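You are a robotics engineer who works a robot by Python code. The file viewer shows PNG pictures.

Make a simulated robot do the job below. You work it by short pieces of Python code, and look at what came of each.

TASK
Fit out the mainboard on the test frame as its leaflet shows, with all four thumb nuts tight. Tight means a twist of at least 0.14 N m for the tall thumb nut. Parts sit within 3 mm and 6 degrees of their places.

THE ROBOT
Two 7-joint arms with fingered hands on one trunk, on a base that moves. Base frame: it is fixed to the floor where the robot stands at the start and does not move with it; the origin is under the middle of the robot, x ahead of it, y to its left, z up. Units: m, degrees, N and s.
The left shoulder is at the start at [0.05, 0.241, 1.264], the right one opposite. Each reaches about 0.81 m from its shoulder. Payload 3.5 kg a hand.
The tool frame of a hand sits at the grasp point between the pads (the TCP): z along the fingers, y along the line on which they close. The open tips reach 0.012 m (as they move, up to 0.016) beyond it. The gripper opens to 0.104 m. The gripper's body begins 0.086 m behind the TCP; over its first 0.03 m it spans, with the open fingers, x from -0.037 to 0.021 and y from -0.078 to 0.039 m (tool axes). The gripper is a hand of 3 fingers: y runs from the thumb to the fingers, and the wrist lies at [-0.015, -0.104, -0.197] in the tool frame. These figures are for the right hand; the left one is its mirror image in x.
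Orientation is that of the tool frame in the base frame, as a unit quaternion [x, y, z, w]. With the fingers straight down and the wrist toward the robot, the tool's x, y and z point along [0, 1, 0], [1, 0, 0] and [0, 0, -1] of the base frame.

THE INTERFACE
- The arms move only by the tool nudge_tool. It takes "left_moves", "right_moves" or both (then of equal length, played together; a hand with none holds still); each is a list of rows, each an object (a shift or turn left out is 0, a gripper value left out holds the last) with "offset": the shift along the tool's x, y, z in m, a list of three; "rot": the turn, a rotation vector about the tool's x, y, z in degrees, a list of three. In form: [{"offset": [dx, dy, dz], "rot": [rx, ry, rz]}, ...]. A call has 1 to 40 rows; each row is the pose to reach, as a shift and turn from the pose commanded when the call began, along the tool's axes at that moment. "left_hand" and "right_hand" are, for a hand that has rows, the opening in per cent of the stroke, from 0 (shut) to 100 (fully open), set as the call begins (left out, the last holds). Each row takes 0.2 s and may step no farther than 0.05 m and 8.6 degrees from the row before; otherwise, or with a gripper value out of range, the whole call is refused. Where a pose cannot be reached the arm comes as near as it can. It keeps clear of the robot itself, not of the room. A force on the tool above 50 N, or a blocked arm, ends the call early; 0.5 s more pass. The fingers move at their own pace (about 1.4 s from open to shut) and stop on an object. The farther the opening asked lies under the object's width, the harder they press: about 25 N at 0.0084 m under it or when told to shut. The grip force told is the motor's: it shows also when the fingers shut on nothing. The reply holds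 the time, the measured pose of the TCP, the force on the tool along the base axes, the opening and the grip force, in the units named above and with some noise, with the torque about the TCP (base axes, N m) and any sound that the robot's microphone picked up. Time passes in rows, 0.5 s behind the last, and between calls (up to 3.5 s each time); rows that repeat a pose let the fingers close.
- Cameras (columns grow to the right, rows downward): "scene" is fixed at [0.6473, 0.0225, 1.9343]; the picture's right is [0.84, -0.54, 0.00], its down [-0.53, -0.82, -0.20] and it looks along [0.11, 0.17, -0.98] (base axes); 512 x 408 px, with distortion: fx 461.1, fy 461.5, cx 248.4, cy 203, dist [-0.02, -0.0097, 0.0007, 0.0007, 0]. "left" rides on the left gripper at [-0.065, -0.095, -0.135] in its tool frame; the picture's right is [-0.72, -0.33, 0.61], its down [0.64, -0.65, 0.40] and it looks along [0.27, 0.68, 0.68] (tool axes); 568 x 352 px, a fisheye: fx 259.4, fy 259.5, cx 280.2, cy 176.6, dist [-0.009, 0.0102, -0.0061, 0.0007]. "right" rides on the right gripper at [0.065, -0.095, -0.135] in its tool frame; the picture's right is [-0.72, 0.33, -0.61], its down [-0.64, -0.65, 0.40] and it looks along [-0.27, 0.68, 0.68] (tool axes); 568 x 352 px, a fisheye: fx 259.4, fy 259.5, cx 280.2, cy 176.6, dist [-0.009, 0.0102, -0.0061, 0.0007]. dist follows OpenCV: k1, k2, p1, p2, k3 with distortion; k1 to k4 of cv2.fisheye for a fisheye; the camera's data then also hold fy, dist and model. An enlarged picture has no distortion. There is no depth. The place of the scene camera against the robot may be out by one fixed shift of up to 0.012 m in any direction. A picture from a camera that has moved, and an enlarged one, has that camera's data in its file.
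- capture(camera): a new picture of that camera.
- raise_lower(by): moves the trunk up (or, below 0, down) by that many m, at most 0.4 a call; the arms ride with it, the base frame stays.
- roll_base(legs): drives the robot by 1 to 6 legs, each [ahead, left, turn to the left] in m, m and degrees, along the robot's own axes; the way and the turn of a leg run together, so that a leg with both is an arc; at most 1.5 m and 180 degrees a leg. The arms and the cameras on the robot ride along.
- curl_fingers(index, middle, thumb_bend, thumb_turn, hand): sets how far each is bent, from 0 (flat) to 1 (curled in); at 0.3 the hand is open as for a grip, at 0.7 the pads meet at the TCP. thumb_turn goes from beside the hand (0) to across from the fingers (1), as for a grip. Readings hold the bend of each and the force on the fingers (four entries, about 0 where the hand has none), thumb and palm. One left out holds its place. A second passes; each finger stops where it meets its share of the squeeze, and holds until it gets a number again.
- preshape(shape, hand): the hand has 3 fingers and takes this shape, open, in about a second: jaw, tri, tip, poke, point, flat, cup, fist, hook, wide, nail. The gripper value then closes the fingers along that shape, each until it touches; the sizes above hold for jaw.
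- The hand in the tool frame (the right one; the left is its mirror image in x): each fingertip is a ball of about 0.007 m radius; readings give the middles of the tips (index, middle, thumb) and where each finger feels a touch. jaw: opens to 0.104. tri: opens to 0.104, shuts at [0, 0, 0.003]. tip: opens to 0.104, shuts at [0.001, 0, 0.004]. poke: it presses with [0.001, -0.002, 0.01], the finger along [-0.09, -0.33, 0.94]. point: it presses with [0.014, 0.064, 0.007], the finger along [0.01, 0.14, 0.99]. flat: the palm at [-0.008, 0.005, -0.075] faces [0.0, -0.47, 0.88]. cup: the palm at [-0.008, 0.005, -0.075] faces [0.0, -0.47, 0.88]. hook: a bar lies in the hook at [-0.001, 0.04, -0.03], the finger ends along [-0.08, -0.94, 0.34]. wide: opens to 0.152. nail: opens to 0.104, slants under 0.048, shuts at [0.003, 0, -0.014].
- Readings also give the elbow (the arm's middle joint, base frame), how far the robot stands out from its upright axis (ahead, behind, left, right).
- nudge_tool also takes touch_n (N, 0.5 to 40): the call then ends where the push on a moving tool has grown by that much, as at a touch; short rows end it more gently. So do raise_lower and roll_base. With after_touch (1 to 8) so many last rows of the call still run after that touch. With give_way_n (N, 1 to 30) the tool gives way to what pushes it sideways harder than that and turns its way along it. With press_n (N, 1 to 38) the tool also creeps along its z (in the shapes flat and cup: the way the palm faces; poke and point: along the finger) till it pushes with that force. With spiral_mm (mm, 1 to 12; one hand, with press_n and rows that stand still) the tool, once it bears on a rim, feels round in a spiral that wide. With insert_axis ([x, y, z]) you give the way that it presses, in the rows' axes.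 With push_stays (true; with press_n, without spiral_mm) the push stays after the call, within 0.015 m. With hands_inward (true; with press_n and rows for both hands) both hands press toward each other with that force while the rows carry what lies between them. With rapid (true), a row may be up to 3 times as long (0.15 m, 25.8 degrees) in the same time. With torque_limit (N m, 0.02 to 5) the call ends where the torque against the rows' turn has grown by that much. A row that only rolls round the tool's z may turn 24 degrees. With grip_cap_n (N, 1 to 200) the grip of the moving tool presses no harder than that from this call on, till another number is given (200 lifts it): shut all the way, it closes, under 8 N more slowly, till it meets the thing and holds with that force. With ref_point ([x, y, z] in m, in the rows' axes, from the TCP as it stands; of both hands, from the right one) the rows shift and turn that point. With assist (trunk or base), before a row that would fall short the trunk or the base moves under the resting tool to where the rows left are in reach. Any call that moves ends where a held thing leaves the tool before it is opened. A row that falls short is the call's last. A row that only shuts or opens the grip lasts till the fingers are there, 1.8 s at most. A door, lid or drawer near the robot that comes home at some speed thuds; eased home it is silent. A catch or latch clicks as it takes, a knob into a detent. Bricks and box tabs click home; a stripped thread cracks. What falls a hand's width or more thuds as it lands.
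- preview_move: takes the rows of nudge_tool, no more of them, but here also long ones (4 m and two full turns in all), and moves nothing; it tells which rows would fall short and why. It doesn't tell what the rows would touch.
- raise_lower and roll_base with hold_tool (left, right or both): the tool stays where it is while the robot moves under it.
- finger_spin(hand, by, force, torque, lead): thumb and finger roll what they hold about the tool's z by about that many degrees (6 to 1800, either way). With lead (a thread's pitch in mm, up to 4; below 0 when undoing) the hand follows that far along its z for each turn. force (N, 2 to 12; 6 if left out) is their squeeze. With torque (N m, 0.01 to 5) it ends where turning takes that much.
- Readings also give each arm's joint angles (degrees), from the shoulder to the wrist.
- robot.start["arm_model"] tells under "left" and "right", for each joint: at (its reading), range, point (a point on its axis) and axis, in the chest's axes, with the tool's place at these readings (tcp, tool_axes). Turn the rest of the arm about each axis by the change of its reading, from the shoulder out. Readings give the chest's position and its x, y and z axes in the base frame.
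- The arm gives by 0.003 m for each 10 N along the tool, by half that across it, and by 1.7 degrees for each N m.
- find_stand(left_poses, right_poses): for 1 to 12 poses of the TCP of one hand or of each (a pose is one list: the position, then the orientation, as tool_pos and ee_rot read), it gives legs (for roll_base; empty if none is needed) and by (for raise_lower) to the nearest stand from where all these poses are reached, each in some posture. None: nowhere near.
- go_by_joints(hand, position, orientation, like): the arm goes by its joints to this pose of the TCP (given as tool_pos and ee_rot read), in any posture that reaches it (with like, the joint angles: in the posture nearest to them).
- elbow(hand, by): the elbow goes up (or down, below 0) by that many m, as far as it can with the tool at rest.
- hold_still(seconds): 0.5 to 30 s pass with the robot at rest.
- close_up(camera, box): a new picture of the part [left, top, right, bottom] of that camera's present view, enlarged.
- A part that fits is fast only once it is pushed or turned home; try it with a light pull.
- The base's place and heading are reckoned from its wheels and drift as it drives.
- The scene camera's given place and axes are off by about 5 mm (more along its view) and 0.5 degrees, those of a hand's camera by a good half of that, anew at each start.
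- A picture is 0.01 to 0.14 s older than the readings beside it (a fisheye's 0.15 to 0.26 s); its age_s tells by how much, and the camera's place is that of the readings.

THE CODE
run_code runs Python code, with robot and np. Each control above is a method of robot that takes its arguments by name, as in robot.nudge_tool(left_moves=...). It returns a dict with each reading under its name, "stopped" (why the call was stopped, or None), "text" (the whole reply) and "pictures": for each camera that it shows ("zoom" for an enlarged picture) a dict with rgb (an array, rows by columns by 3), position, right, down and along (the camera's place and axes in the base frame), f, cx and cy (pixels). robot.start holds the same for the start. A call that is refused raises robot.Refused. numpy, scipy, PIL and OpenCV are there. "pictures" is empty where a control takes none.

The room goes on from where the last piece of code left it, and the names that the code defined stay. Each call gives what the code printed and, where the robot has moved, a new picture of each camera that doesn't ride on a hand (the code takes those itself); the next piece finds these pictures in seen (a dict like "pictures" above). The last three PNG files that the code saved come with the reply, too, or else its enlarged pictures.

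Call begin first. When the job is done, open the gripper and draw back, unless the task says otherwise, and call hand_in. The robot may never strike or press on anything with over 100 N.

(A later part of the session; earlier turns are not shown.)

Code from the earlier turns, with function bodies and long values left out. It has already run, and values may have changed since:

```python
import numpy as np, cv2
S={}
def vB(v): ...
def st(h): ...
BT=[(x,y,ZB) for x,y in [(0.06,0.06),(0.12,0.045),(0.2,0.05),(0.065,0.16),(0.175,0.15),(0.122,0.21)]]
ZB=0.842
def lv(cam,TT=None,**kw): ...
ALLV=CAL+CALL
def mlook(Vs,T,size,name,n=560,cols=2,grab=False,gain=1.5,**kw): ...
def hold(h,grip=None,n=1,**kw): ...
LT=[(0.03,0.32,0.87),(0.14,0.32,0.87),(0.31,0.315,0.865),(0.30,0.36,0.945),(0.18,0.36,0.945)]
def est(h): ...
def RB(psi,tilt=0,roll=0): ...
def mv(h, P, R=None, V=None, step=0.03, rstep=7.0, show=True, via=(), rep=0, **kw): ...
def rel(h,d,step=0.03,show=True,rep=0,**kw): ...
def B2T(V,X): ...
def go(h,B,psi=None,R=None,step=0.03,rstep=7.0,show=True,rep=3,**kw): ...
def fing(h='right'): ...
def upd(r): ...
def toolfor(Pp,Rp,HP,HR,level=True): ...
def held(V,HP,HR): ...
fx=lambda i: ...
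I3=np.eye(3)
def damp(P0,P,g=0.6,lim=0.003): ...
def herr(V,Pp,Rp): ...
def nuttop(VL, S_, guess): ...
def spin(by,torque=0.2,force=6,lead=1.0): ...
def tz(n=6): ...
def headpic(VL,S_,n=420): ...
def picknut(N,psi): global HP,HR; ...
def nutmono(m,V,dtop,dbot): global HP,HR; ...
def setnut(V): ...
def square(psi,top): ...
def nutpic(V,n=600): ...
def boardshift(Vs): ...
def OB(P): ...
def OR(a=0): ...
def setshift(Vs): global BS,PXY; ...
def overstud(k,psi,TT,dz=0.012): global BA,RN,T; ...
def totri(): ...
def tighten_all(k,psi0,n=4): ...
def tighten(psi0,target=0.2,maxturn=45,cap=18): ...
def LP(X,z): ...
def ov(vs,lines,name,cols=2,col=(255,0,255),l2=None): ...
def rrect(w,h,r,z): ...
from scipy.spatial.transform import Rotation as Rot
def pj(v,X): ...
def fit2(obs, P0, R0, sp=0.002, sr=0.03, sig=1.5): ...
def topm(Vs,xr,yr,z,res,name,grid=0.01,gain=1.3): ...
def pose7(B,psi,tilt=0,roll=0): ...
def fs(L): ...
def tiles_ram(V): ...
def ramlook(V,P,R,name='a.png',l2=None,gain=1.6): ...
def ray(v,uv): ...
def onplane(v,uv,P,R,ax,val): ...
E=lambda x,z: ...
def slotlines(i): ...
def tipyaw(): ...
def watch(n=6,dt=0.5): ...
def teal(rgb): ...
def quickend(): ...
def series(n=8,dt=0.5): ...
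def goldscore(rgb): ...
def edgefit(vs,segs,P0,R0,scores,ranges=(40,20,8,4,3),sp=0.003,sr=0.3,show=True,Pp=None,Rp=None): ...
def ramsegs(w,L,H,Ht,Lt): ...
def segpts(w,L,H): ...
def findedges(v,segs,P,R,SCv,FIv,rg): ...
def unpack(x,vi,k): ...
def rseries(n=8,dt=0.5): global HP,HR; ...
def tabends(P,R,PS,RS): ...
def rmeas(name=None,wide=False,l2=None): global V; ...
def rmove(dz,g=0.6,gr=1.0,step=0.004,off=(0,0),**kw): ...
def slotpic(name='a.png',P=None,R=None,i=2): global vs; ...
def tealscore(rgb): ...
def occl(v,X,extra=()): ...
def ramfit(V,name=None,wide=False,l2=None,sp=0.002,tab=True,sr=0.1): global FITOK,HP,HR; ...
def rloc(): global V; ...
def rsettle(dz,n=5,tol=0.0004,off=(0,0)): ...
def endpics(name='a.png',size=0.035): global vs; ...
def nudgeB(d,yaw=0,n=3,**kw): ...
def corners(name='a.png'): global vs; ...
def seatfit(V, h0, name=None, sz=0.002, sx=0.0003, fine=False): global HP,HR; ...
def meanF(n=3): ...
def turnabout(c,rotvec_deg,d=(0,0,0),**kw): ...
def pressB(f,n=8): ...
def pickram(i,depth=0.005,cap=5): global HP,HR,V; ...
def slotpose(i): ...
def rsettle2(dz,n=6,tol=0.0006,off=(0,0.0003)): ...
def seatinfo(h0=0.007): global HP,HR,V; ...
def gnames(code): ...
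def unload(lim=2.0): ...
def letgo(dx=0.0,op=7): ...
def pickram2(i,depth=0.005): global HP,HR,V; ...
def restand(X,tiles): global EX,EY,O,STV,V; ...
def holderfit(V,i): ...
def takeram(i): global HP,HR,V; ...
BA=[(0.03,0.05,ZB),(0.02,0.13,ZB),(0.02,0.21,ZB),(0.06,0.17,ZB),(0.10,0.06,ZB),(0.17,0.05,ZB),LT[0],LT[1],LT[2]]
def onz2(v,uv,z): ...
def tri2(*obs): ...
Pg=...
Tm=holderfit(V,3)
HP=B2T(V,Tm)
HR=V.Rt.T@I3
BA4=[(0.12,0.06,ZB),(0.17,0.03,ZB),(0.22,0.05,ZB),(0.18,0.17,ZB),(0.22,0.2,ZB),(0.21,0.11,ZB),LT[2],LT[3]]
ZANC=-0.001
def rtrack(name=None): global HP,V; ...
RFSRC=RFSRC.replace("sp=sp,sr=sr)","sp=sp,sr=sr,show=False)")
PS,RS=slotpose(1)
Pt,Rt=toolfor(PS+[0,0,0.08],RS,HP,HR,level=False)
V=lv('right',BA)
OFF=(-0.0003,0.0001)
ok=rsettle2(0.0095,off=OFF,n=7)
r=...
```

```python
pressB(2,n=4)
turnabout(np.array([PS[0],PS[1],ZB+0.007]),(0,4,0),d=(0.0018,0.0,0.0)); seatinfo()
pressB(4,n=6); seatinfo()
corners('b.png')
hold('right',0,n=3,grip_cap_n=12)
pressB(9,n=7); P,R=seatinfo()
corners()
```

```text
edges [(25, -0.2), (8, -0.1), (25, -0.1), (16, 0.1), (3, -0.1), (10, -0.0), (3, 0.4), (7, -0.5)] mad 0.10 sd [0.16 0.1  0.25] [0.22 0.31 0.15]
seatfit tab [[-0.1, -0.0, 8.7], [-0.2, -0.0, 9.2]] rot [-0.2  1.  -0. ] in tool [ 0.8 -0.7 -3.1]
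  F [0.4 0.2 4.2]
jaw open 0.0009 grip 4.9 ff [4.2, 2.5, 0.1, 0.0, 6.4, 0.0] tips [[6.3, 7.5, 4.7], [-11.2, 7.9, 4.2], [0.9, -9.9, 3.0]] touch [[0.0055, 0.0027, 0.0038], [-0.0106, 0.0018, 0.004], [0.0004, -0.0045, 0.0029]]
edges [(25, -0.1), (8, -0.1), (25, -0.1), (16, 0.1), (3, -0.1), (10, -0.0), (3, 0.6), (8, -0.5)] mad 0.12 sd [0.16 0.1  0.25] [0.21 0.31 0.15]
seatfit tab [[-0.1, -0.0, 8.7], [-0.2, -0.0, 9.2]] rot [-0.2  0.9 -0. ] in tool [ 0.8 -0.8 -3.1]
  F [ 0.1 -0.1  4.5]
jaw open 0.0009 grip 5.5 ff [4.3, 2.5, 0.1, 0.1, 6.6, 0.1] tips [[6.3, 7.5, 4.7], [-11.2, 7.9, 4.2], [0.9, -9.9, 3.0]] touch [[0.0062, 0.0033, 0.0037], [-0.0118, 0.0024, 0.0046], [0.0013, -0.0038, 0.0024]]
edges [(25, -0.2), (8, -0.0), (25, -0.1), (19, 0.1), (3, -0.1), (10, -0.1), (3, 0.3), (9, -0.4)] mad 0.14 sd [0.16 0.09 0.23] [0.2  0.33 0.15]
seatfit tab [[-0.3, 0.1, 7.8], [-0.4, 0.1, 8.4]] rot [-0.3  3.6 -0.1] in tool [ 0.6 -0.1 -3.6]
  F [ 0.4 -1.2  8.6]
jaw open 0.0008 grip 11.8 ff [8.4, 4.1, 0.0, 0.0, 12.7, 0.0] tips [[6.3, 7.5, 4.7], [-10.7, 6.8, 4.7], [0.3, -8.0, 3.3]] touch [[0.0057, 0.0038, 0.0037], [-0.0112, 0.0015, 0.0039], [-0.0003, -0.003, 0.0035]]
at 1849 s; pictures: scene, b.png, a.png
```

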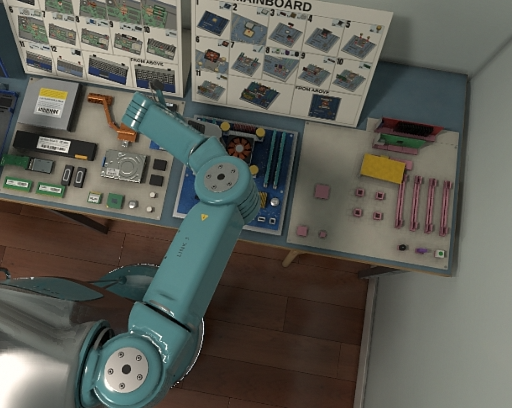

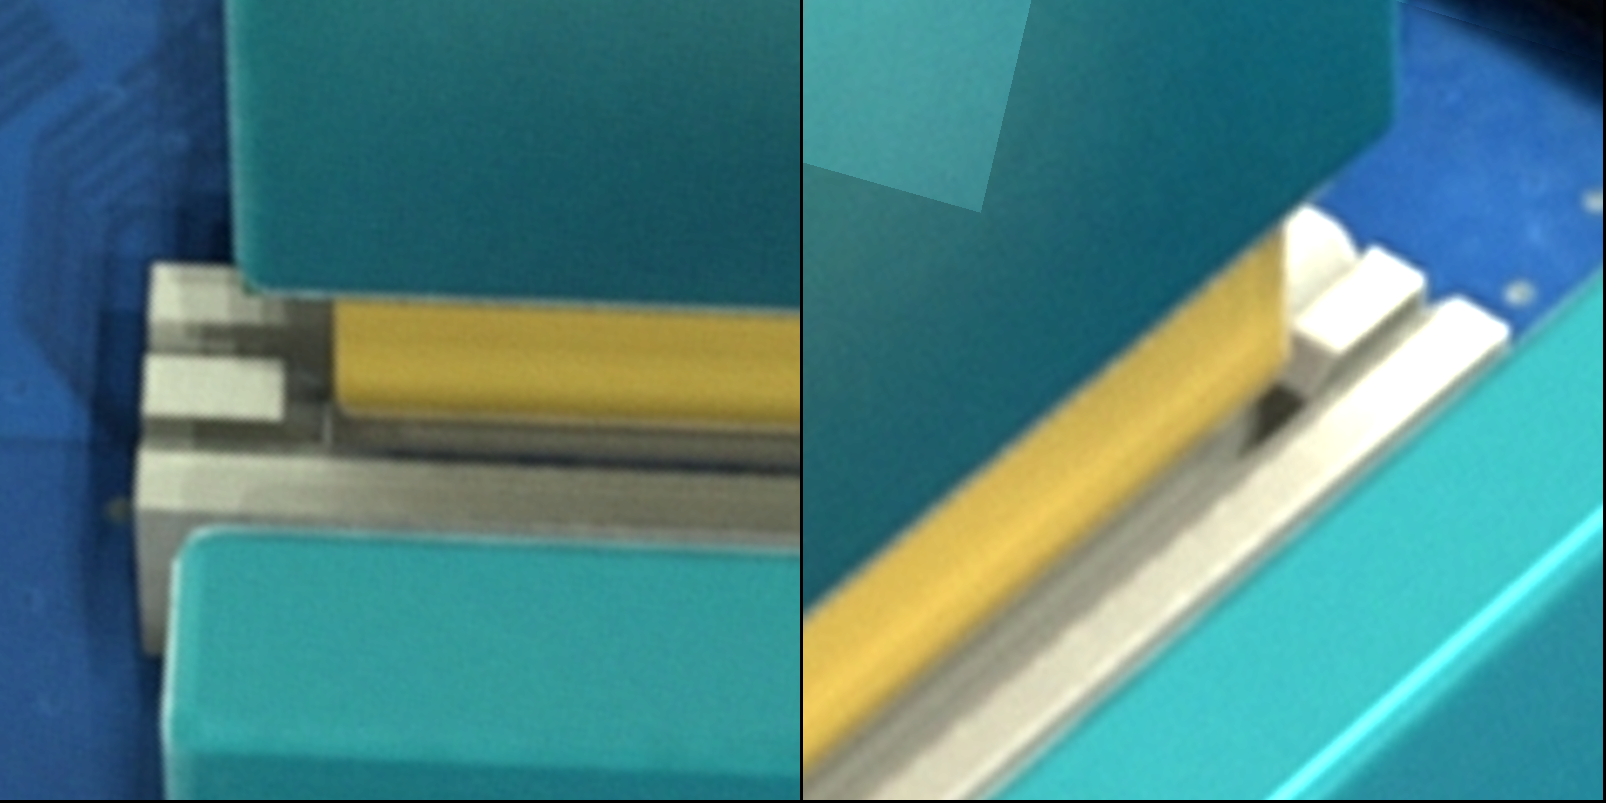

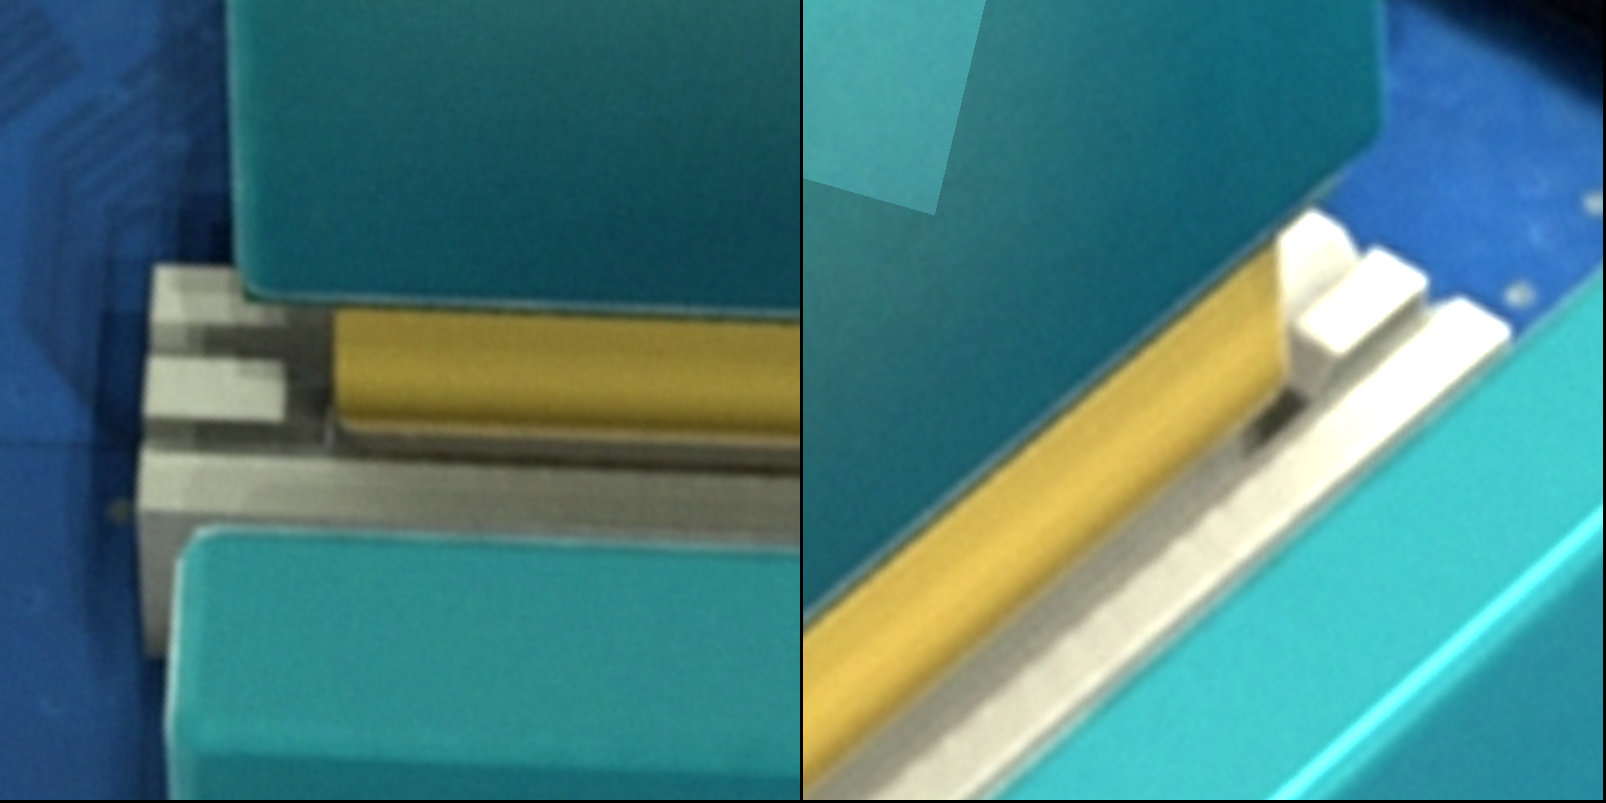

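```python
hold('right',0,n=3,grip_cap_n=22)
pressB(16,n=7); P,R=seatinfo(0.005)
roll=np.degrees(Rot.from_matrix(RS.T@R).as_rotvec())[1]; f_=meanF()
turnabout(np.array([PS[0],PS[1],ZB+0.006]),(0,-0.65*np.clip(roll,-6,6),0),d=(np.clip(f_[0]*0.0002,-0.001,0.001),np.clip(f_[1]*0.0002,-0.001,0.001),0.0008)); P,R=seatinfo(0.005)
e=tabends(P,R,PS,RS)
if e[:,2].max()<0.0075:
    pressB(21,n=7); P,R=seatinfo(0.003)
corners()
```

```text
edges [(25, -0.4), (7, -0.1), (25, -0.2), (20, 0.1), (3, -0.1), (10, -0.1), (3, 0.2), (10, -0.5)] mad 0.22 sd [0.17 0.09 0.22] [0.2  0.37 0.16]
seatfit tab [[-0.5, 0.1, 4.8], [-0.6, 0.1, 7.5]] rot [-1.2  5.8 -0.1] in tool [ 1.   0.7 -4.8]
  F [ 1.6 -2.3 15.3]
jaw open 0.0009 grip 22.2 ff [16.6, 8.4, 0.0, 0.0, 25.4, 0.0] tips [[7.6, 7.1, 4.1], [-10.2, 7.7, 4.6], [1.0, -7.4, 1.4]] touch [[0.0072, 0.003, 0.0039], [-0.0097, 0.0031, 0.0044], [0.001, -0.0027, 0.0026]]
edges [(25, -0.1), (8, -0.2), (25, -0.1), (20, -0.0), (3, -0.0), (10, -0.1), (3, 0.1), (8, -0.4)] mad 0.17 sd [0.16 0.09 0.21] [0.2  0.34 0.15]
seatfit tab [[-0.3, 0.1, 4.8], [-0.4, 0.1, 7.4]] rot [-1.1  1.  -0.1] in tool [ 1.2  0.5 -4.6]
  F [ 1.4  0.2 12.2]
jaw open 0.0013 grip 21.9 ff [15.4, 8.9, 0.0, 0.0, 23.6, 0.0] tips [[7.6, 7.1, 4.1], [-10.2, 7.7, 4.6], [0.6, -8.1, 2.3]] touch [[0.0078, 0.003, 0.0044], [-0.01, 0.0023, 0.004], [0.001, -0.0021, 0.0029]]
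  >> heard: snap
edges [(25, -0.1), (8, -0.1), (25, 0.0), (17, -0.0), (3, -0.1), (10, -0.1), (3, 0.0), (6, -0.1)] mad 0.10 sd [0.16 0.1  0.24] [0.2  0.34 0.15]
seatfit tab [[-0.0, -0.2, 3.0], [-0.0, -0.2, 2.8]] rot [ 0.1 -0.9 -0. ] in tool [-0.8  0.3 -5.6]
  F [ 0.3  2.4 21.4]
jaw open 0.0016 grip 22.0 ff [16.8, 9.7, 0.0, 0.0, 27.5, 0.0] tips [[2.2, 7.3, 3.9], [-11.8, 7.3, 3.3], [-1.0, -6.7, 1.7]] touch [[0.002, 0.0033, 0.0031], [-0.0113, 0.0035, 0.0023], [-0.0012, -0.0037, 0.0023]]
at 1855 s; pictures: scene, a.png
```

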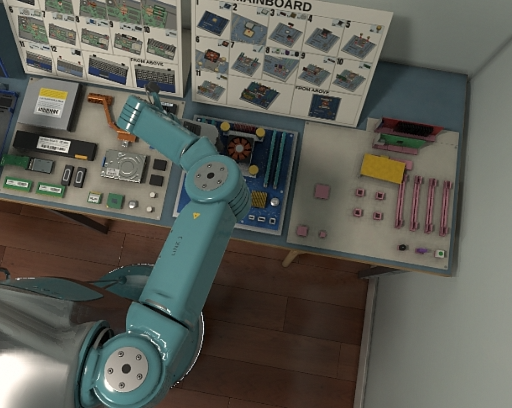

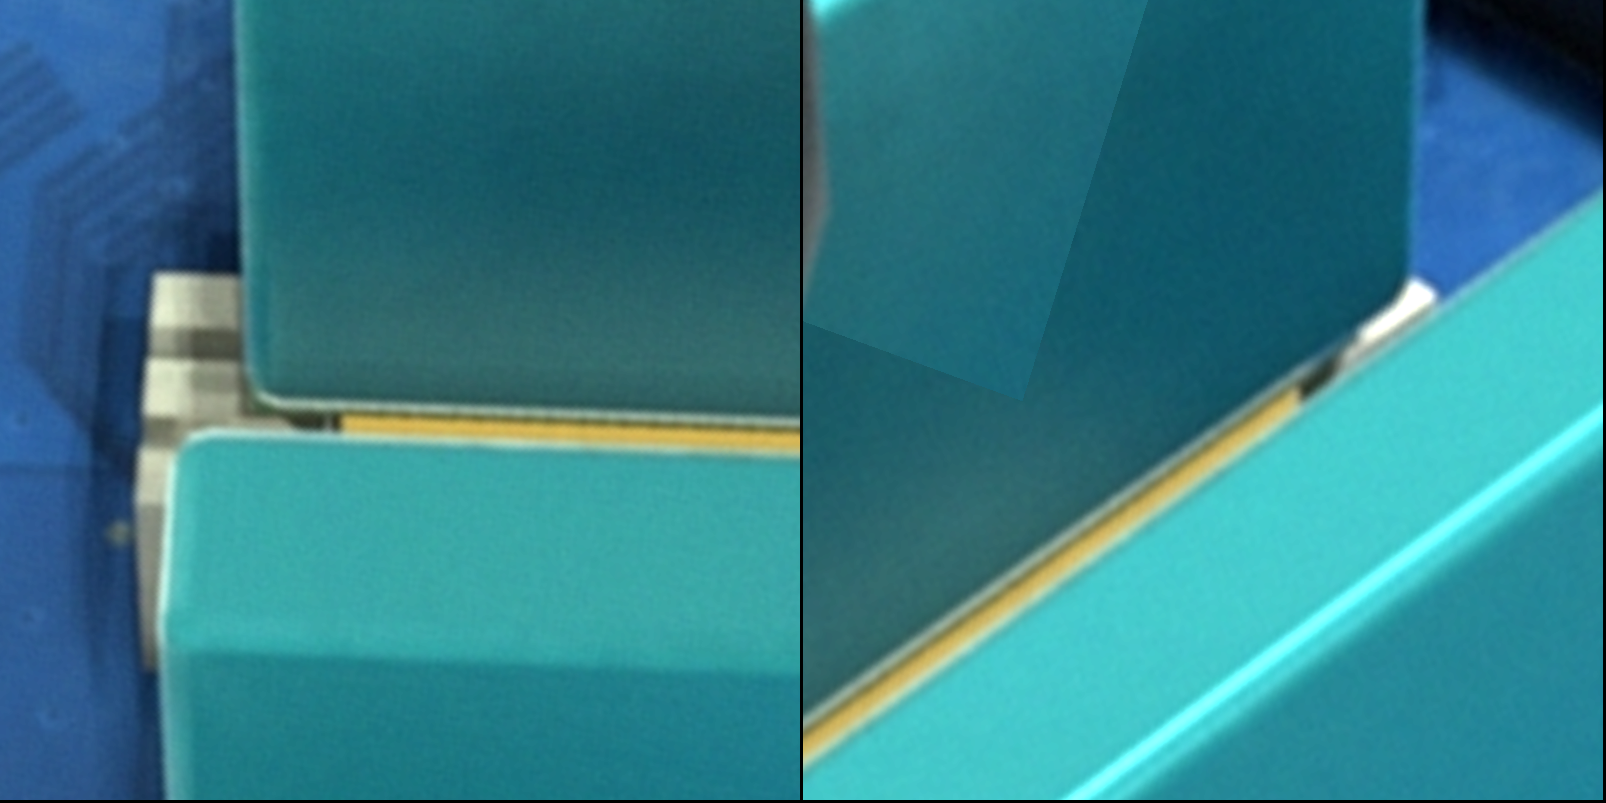

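```python
letgo(0.001)
hold('right',14,n=1)
rel('right',(0,0,0.035),step=0.01,show=False)
go('right',(0.06,0.16,0.97),psi=5,show=False)
V=lv('right',BA); P,R=seatfit(V,0.002)
go('right',(0.10,0.12,0.98),psi=60,show=False,rep=0)
hold('right',60,n=1)
HV=[]
def surv(x,y,z,psi,pts,size=0.06,tiles=None):
    go('right',(x,y,z),psi=psi,show=False); W_=lv('right',tiles or BT+LT[:3])
    for p in pts: W_.tile(np.array(p),size)
    return W_
CS=[(x,y,ZB+0.01) for x in (0.05,0.10) for y in (0.02,0.075)]
HV.append(surv(0.13,0.12,0.97,90,CS))
upd(robot.elbow(hand='right',by=-0.1)); st('right')
HV.append(surv(0.14,0.05,0.97,90,CS))
m=mlook(HV,np.array([0.08,0.045,ZB+0.008]),0.13,'a.png',n=800,gain=2.0)
```

```text
F [ 0.7  3.2 20.5]
F [ 0.   3.  12.3]
F [-0.2  6.2  5.9]
F [-0.2  4.7  4. ]
jaw open 0.0058 grip 0.1 ff [0.1, 0.0, 0.0, 0.0, 2.0, 0.0] tips [[5.4, 10.8, 4.7], [-11.4, 11.0, 5.3], [1.1, -12.2, 3.1]] touch [None, None, [0.0014, -0.024, -0.0052]]
right B [ 51.1 165.2 888.7] psi 1.4 z [ 0.089  0.029 -0.996] F [ 0.5 -0.1  0.7] T [0.01 0.01 0.01] open 0.0082 grip 0.1 q [82, 19, -107, 76, 61, -103, 152] elb [ 137.   -5. 1191.] stop None
loc right [113, 237] rms 0.18 sd [0.06 0.13 0.06] tcp [ 58.85 157.87 968.79] vs read [-0.4  0.8  0.5] rot [0.13 0.25 0.08]
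edges [(25, 0.0), (14, 0.1), (25, -0.0), (18, 0.0), (3, -0.8), (10, 0.3), (3, -0.7), (2, 2.1)] mad 0.07 sd [0.17 0.15 0.5 ] [0.39 0.22 0.15]
seatfit tab [[-0.1, -0.3, 2.6], [-0.2, -0.3, 2.6]] rot [-0.   0.  -0.1] in tool [ 10.6 -10.2  91.7]
loc right [275, 145] rms 0.21 sd [0.12 0.08 0.08] tcp [133.31 119.52 969.97] vs read [ 0.8 -0.2 -1. ] rot [0.02 0.15 0.12]
right B [132.1 121.1 970.7] psi 90.0 z [-0.    -0.004 -1.   ] F [-0.3  0.2  0.5] T [-0.04  0.    0.02] open 0.0594 grip 0.0 q [45, 68, -52, 122, 42, -67, 54] elb [ 341. -184. 1177.] stop None
loc right [267, 190] rms 0.23 sd [0.12 0.06 0.1 ] tcp [138.28  46.9  971.3 ] vs read [ 0.2 -0.  -1. ] rot [ 0.07 -0.   -0.07]
at 1877 s; pictures: scene, a.png
```

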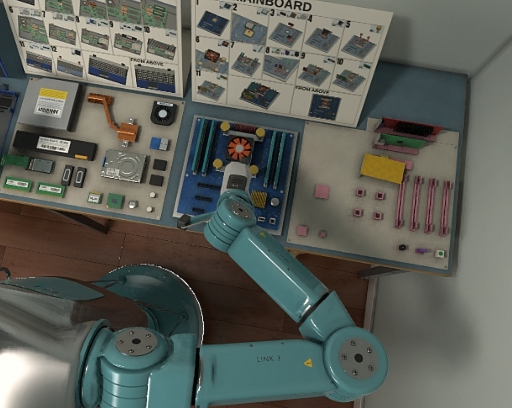

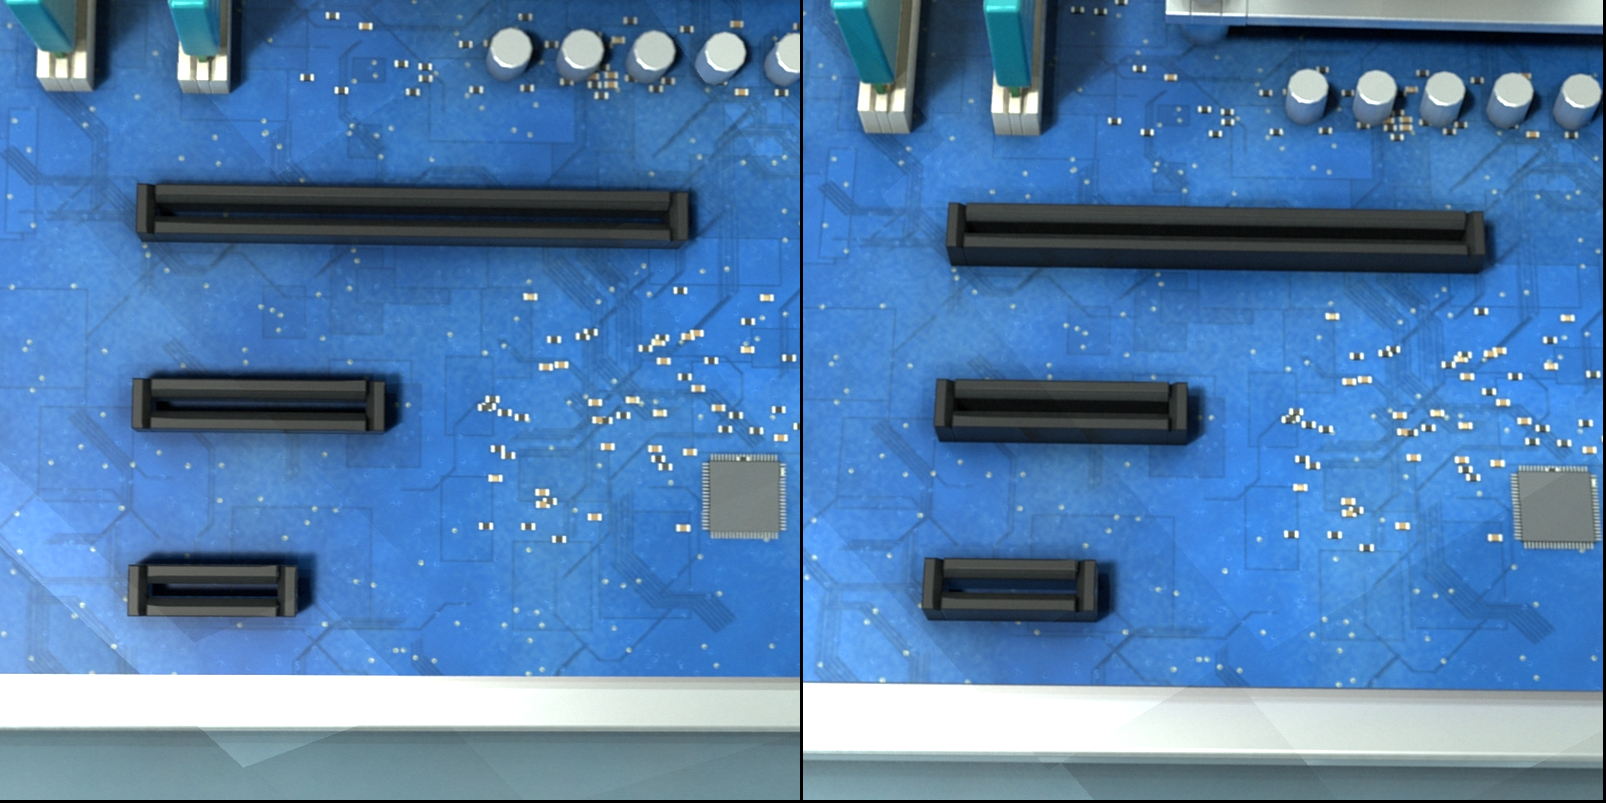

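```python
import inspect
import os, glob
from PIL import Image
fl=sorted(glob.glob('*.png'),key=os.path.getmtime)
print(os.getcwd(), len(fl)); print(fl[:60]); print(fl[-20:])
r=robot.capture(camera='scene'); im=r['pictures']['scene']['rgb']
Image.fromarray(im).resize((1024,816),Image.LANCZOS).save('scene_now.png')
print(st('right')); print(st('left'))
```

```text
/workdir/runs/start0 3
['c.png', 'b.png', 'a.png']
['c.png', 'b.png', 'a.png']
right B [138.2  47.1 972.5] psi 90.0 z [-0.    -0.004 -1.   ] F [-0.  -0.3 -0.5] T [0.01 0.03 0.04] open 0.0594 grip 0.1 q [37, 81, -52, 137, 37, -63, 65] elb [ 362. -236. 1214.] stop None
None
left B [-409.7   55.  1040.2] psi 70.2 z [-0.     0.002 -1.   ] F [ 1.1 -0.1  0.1] T [0.02 0.03 0.01] open 0.1036 grip 0.0 q [73, 73, -73, 138, 56, -66, 49] elb [-695. -191. 1232.] stop None
None
at 1877 s; pictures: scene_now.png
```

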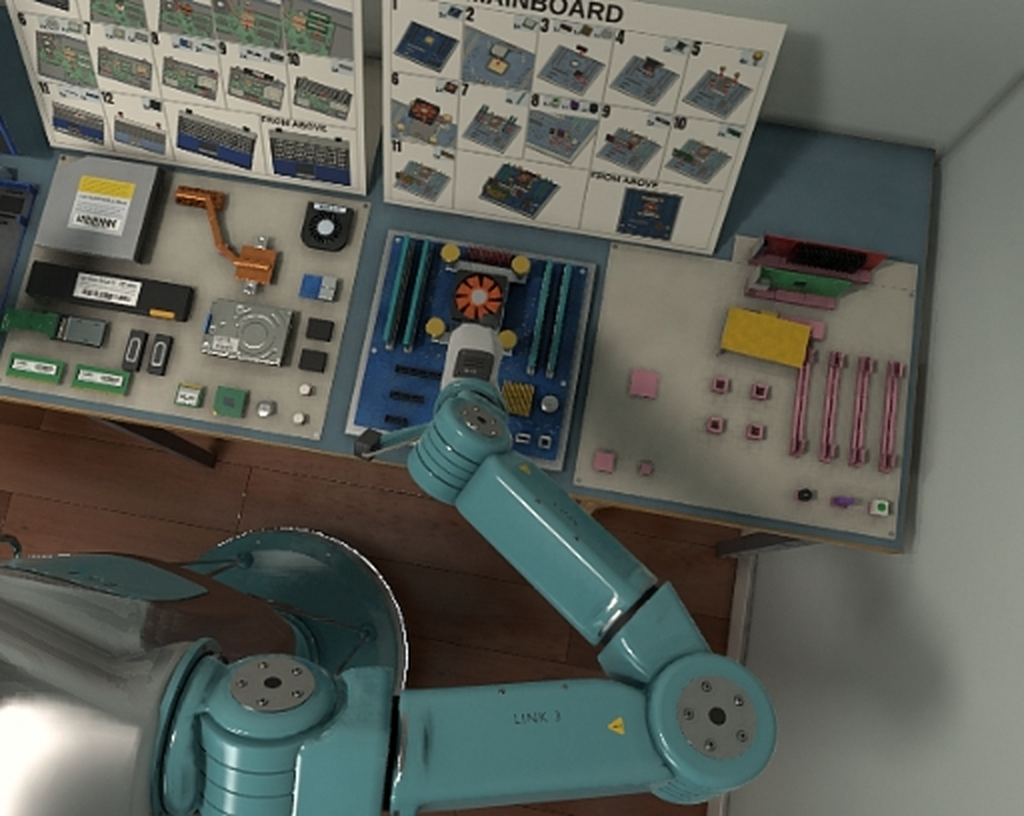

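```python
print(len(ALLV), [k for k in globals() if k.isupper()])
V=lv('right')
print(V.P, V.loc)
Image.fromarray(V.raw if isinstance(V.raw,np.ndarray) else V.raw['rgb']).save('a.png')
def LP(x,z): return np.array([x,0.295+0.575*(z-0.83),z])
V.look(LP(0.19,0.95),0.45,'b.png',n=1200)
```

```text
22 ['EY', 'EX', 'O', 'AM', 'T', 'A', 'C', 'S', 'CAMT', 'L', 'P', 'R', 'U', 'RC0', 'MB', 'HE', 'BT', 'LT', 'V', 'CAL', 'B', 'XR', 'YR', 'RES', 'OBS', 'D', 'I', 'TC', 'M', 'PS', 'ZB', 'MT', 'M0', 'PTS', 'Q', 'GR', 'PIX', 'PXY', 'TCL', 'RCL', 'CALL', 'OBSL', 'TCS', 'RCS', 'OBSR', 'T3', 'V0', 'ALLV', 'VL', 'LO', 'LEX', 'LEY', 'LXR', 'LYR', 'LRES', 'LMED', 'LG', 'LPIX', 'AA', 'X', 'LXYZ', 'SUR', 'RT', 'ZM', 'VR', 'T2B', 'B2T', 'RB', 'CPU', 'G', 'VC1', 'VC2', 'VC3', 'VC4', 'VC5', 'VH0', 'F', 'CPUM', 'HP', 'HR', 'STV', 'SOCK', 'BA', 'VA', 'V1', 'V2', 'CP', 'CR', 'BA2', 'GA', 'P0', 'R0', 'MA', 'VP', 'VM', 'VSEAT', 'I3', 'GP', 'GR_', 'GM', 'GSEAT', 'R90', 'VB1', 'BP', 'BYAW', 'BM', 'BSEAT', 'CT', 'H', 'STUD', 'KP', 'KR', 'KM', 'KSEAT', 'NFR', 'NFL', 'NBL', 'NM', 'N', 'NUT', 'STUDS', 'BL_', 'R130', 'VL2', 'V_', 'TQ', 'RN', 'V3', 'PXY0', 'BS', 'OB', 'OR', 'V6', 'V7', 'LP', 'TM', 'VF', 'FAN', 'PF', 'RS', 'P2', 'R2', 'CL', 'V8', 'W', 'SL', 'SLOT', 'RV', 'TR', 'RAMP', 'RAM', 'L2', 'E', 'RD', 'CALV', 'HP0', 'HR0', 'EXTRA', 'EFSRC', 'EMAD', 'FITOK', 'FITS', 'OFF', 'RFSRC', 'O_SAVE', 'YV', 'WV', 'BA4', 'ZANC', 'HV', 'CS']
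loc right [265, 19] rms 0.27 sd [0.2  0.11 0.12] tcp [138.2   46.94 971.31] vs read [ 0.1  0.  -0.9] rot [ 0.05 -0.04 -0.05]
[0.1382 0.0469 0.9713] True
at 1877 s; pictures: a.png, b.png
```

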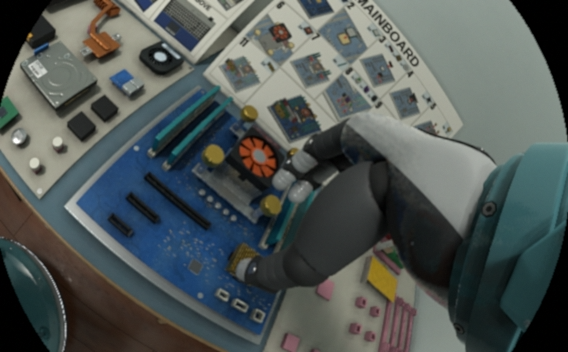

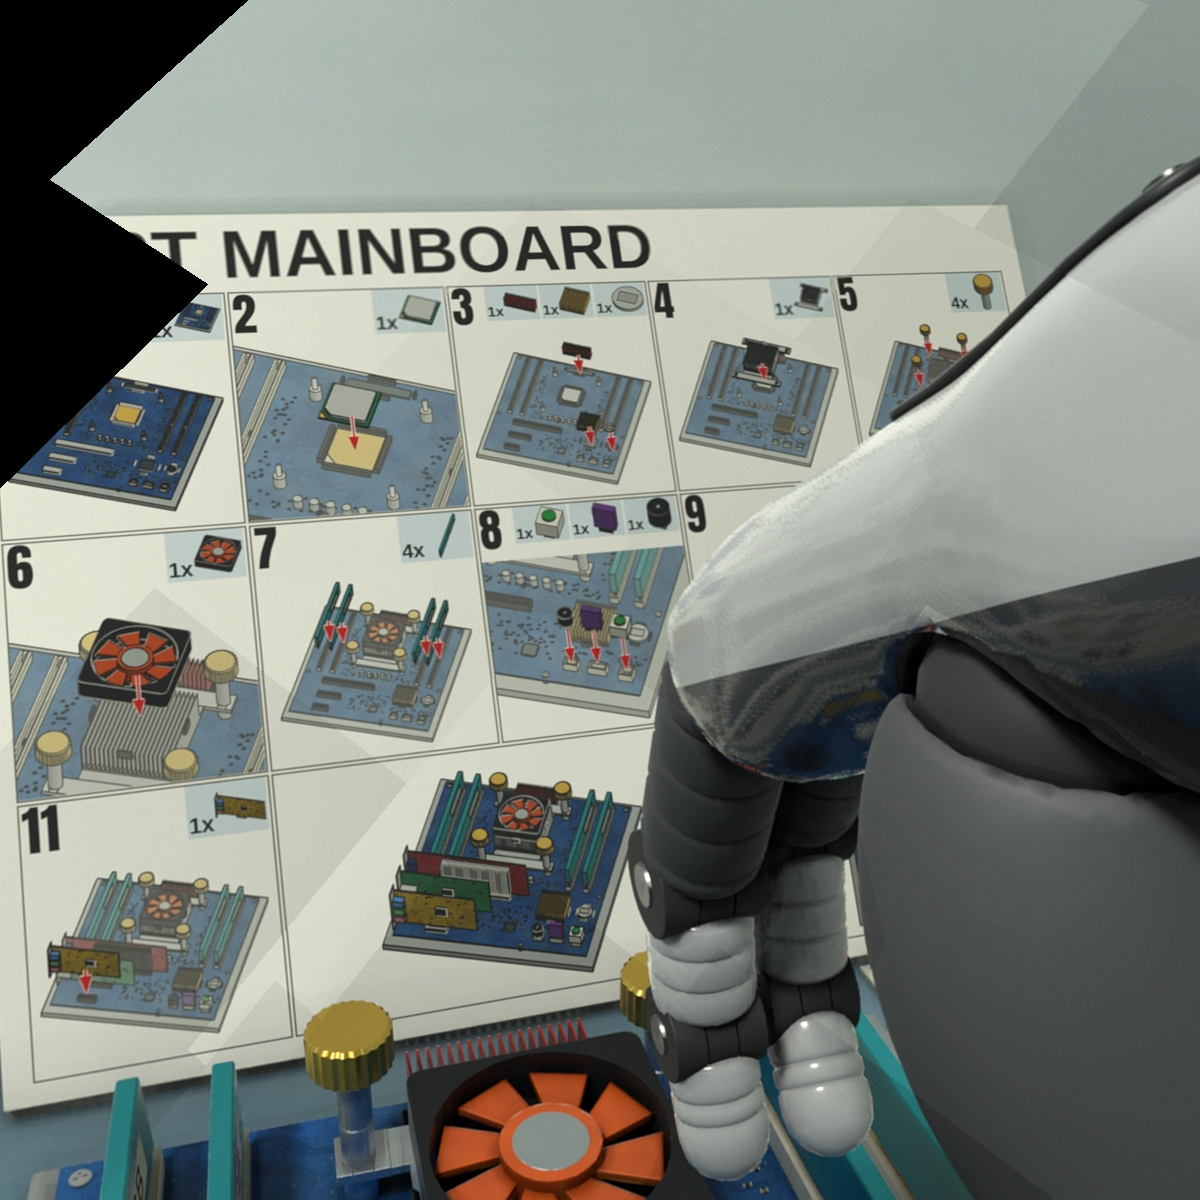

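```python
import types
def users(nm):
    out=[]
    for k,f in list(globals().items()):
        if isinstance(f,types.FunctionType) and nm in f.__code__.co_names: out.append(k)
        if isinstance(f,type):
            for kk,ff in vars(f).items():
                if isinstance(ff,types.FunctionType) and nm in ff.__code__.co_names: out.append(k+'.'+kk)
    return out
print(users('LP'))
# names used by helper functions, never to overwrite
used=set()
for k,f in list(globals().items()):
    fsx=[]
    if isinstance(f,types.FunctionType) and f.__globals__ is globals(): fsx=[f]
    if isinstance(f,type): fsx=[ff for ff in vars(f).values() if isinstance(ff,types.FunctionType) and ff.__globals__ is globals()]
    for ff in fsx:
        def rec(co):
            used.update(co.co_names)
            for c_ in co.co_consts:
                if isinstance(c_,types.CodeType): rec(c_)
        rec(ff.__code__)
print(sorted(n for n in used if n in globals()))
V.look(LP(0.19,0.945),0.11,'a.png',n=1000)
V.look(np.array([0.203,0.019,0.848]),0.085,'b.png',n=1000)
V.look(LP(0.135,0.87),0.14,'c.png',n=1000)
```

```text
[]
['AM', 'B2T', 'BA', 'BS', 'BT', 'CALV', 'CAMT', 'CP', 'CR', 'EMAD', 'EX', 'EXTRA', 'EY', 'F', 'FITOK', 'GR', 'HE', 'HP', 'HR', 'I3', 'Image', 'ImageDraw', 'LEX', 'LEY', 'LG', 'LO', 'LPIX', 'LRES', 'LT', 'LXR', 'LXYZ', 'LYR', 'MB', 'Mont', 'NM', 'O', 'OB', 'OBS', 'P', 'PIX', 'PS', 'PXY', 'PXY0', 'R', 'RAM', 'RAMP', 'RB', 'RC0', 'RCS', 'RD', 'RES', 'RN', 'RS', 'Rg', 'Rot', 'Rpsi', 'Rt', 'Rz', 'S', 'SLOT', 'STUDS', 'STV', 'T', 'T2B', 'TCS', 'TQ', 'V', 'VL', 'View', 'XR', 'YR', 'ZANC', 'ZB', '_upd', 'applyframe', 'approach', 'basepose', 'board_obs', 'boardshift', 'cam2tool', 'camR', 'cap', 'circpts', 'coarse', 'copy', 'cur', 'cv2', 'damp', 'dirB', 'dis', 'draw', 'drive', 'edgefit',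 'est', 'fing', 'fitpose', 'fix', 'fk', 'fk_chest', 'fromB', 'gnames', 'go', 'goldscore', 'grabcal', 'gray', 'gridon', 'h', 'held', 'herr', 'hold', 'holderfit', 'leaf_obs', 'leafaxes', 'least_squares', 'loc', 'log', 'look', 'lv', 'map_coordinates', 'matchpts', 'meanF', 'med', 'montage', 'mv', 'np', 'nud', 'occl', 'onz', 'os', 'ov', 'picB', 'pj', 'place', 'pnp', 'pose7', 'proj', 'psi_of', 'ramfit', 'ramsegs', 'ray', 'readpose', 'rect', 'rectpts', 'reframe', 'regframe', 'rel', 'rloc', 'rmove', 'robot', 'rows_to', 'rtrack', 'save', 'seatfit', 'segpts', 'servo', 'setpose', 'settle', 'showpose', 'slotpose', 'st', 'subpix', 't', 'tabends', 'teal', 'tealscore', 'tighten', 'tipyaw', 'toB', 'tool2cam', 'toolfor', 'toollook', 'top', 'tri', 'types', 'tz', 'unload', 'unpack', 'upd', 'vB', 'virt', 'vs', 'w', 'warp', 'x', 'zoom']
at 1877 s; pictures: a.png, b.png, c.png
```

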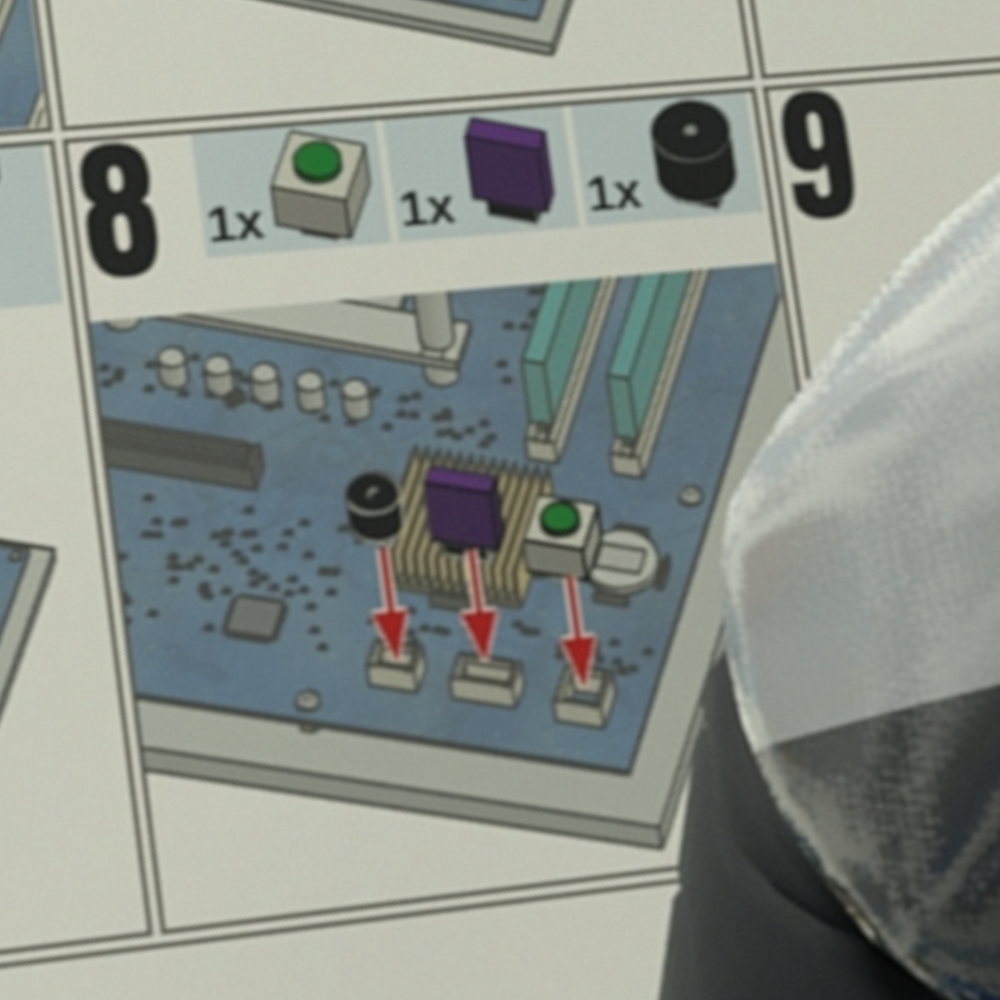

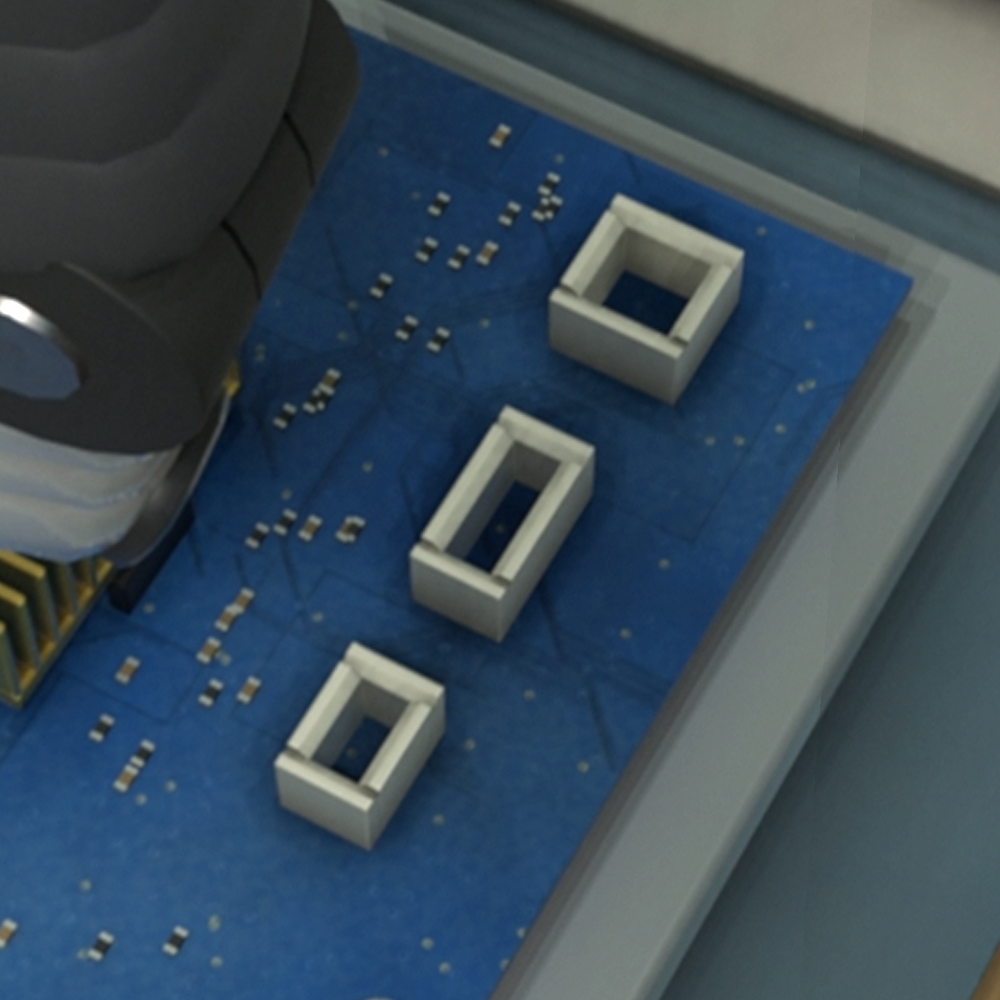

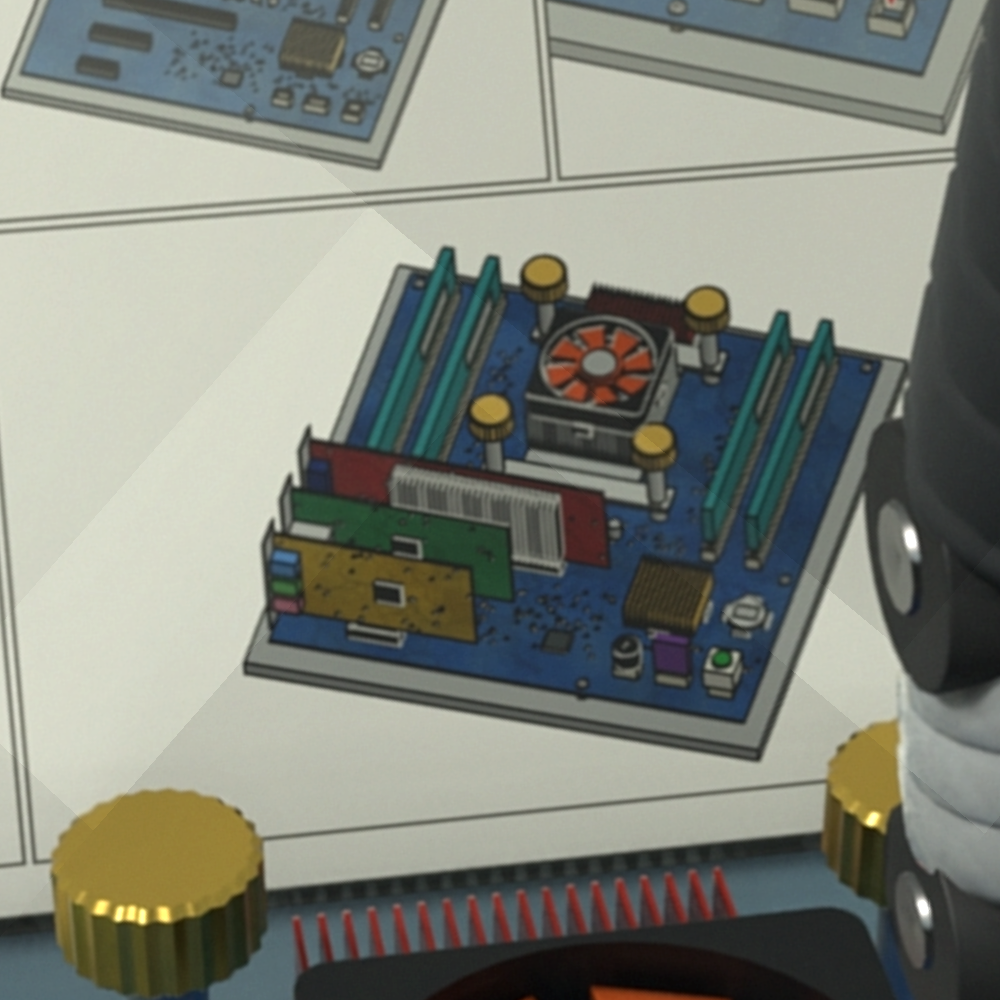

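```python
HD=[V]
go('right',(0.22,0.09,0.97),90,rep=2)
V=lv('right'); V.look(np.array([0.203,0.019,0.848]),0.085,'a.png',n=800); HD.append(V)
go('right',(0.27,0.04,0.95),60,rep=2)
V=lv('right'); V.look(np.array([0.203,0.019,0.848]),0.085,'b.png',n=800); HD.append(V)
topm(HD,(0.165,0.245),(0.005,0.035),ZB+0.007,0.00008,'c.png',grid=0.005)
```

```text
right B [220.7  92.6 966.6] psi 90.1 z [ 0.     0.004 -1.   ] F [-0.1  0.1  0.8] T [ 0.03 -0.01  0.  ] open 0.0594 grip 0.1 q [37, 86, -51, 120, 50, -48, 49] elb [ 367. -251. 1241.] stop None
loc right [288, 0] rms 0.18 sd [0.19 0.14 0.1 ] tcp [222.29  92.13 966.22] vs read [ 1.1 -0.2 -0.3] rot [-0.16 -0.05  0.03]
right B [271.7  39.  950.3] psi 60.0 z [ 0.002  0.    -1.   ] F [-1.1 -0.   0.1] T [ 0.01  0.01 -0.01] open 0.0594 grip 0.1 q [31, 94, -55, 128, 33, -59, 89] elb [ 371. -268. 1266.] stop None
loc right [271, 273] rms 0.27 sd [0.08 0.05 0.08] tcp [272.53  38.95 950.16] vs read [ 1.1  0.6 -0.6] rot [ 0.12  0.06 -0.15]
at 1881 s; pictures: scene, a.png, b.png
```

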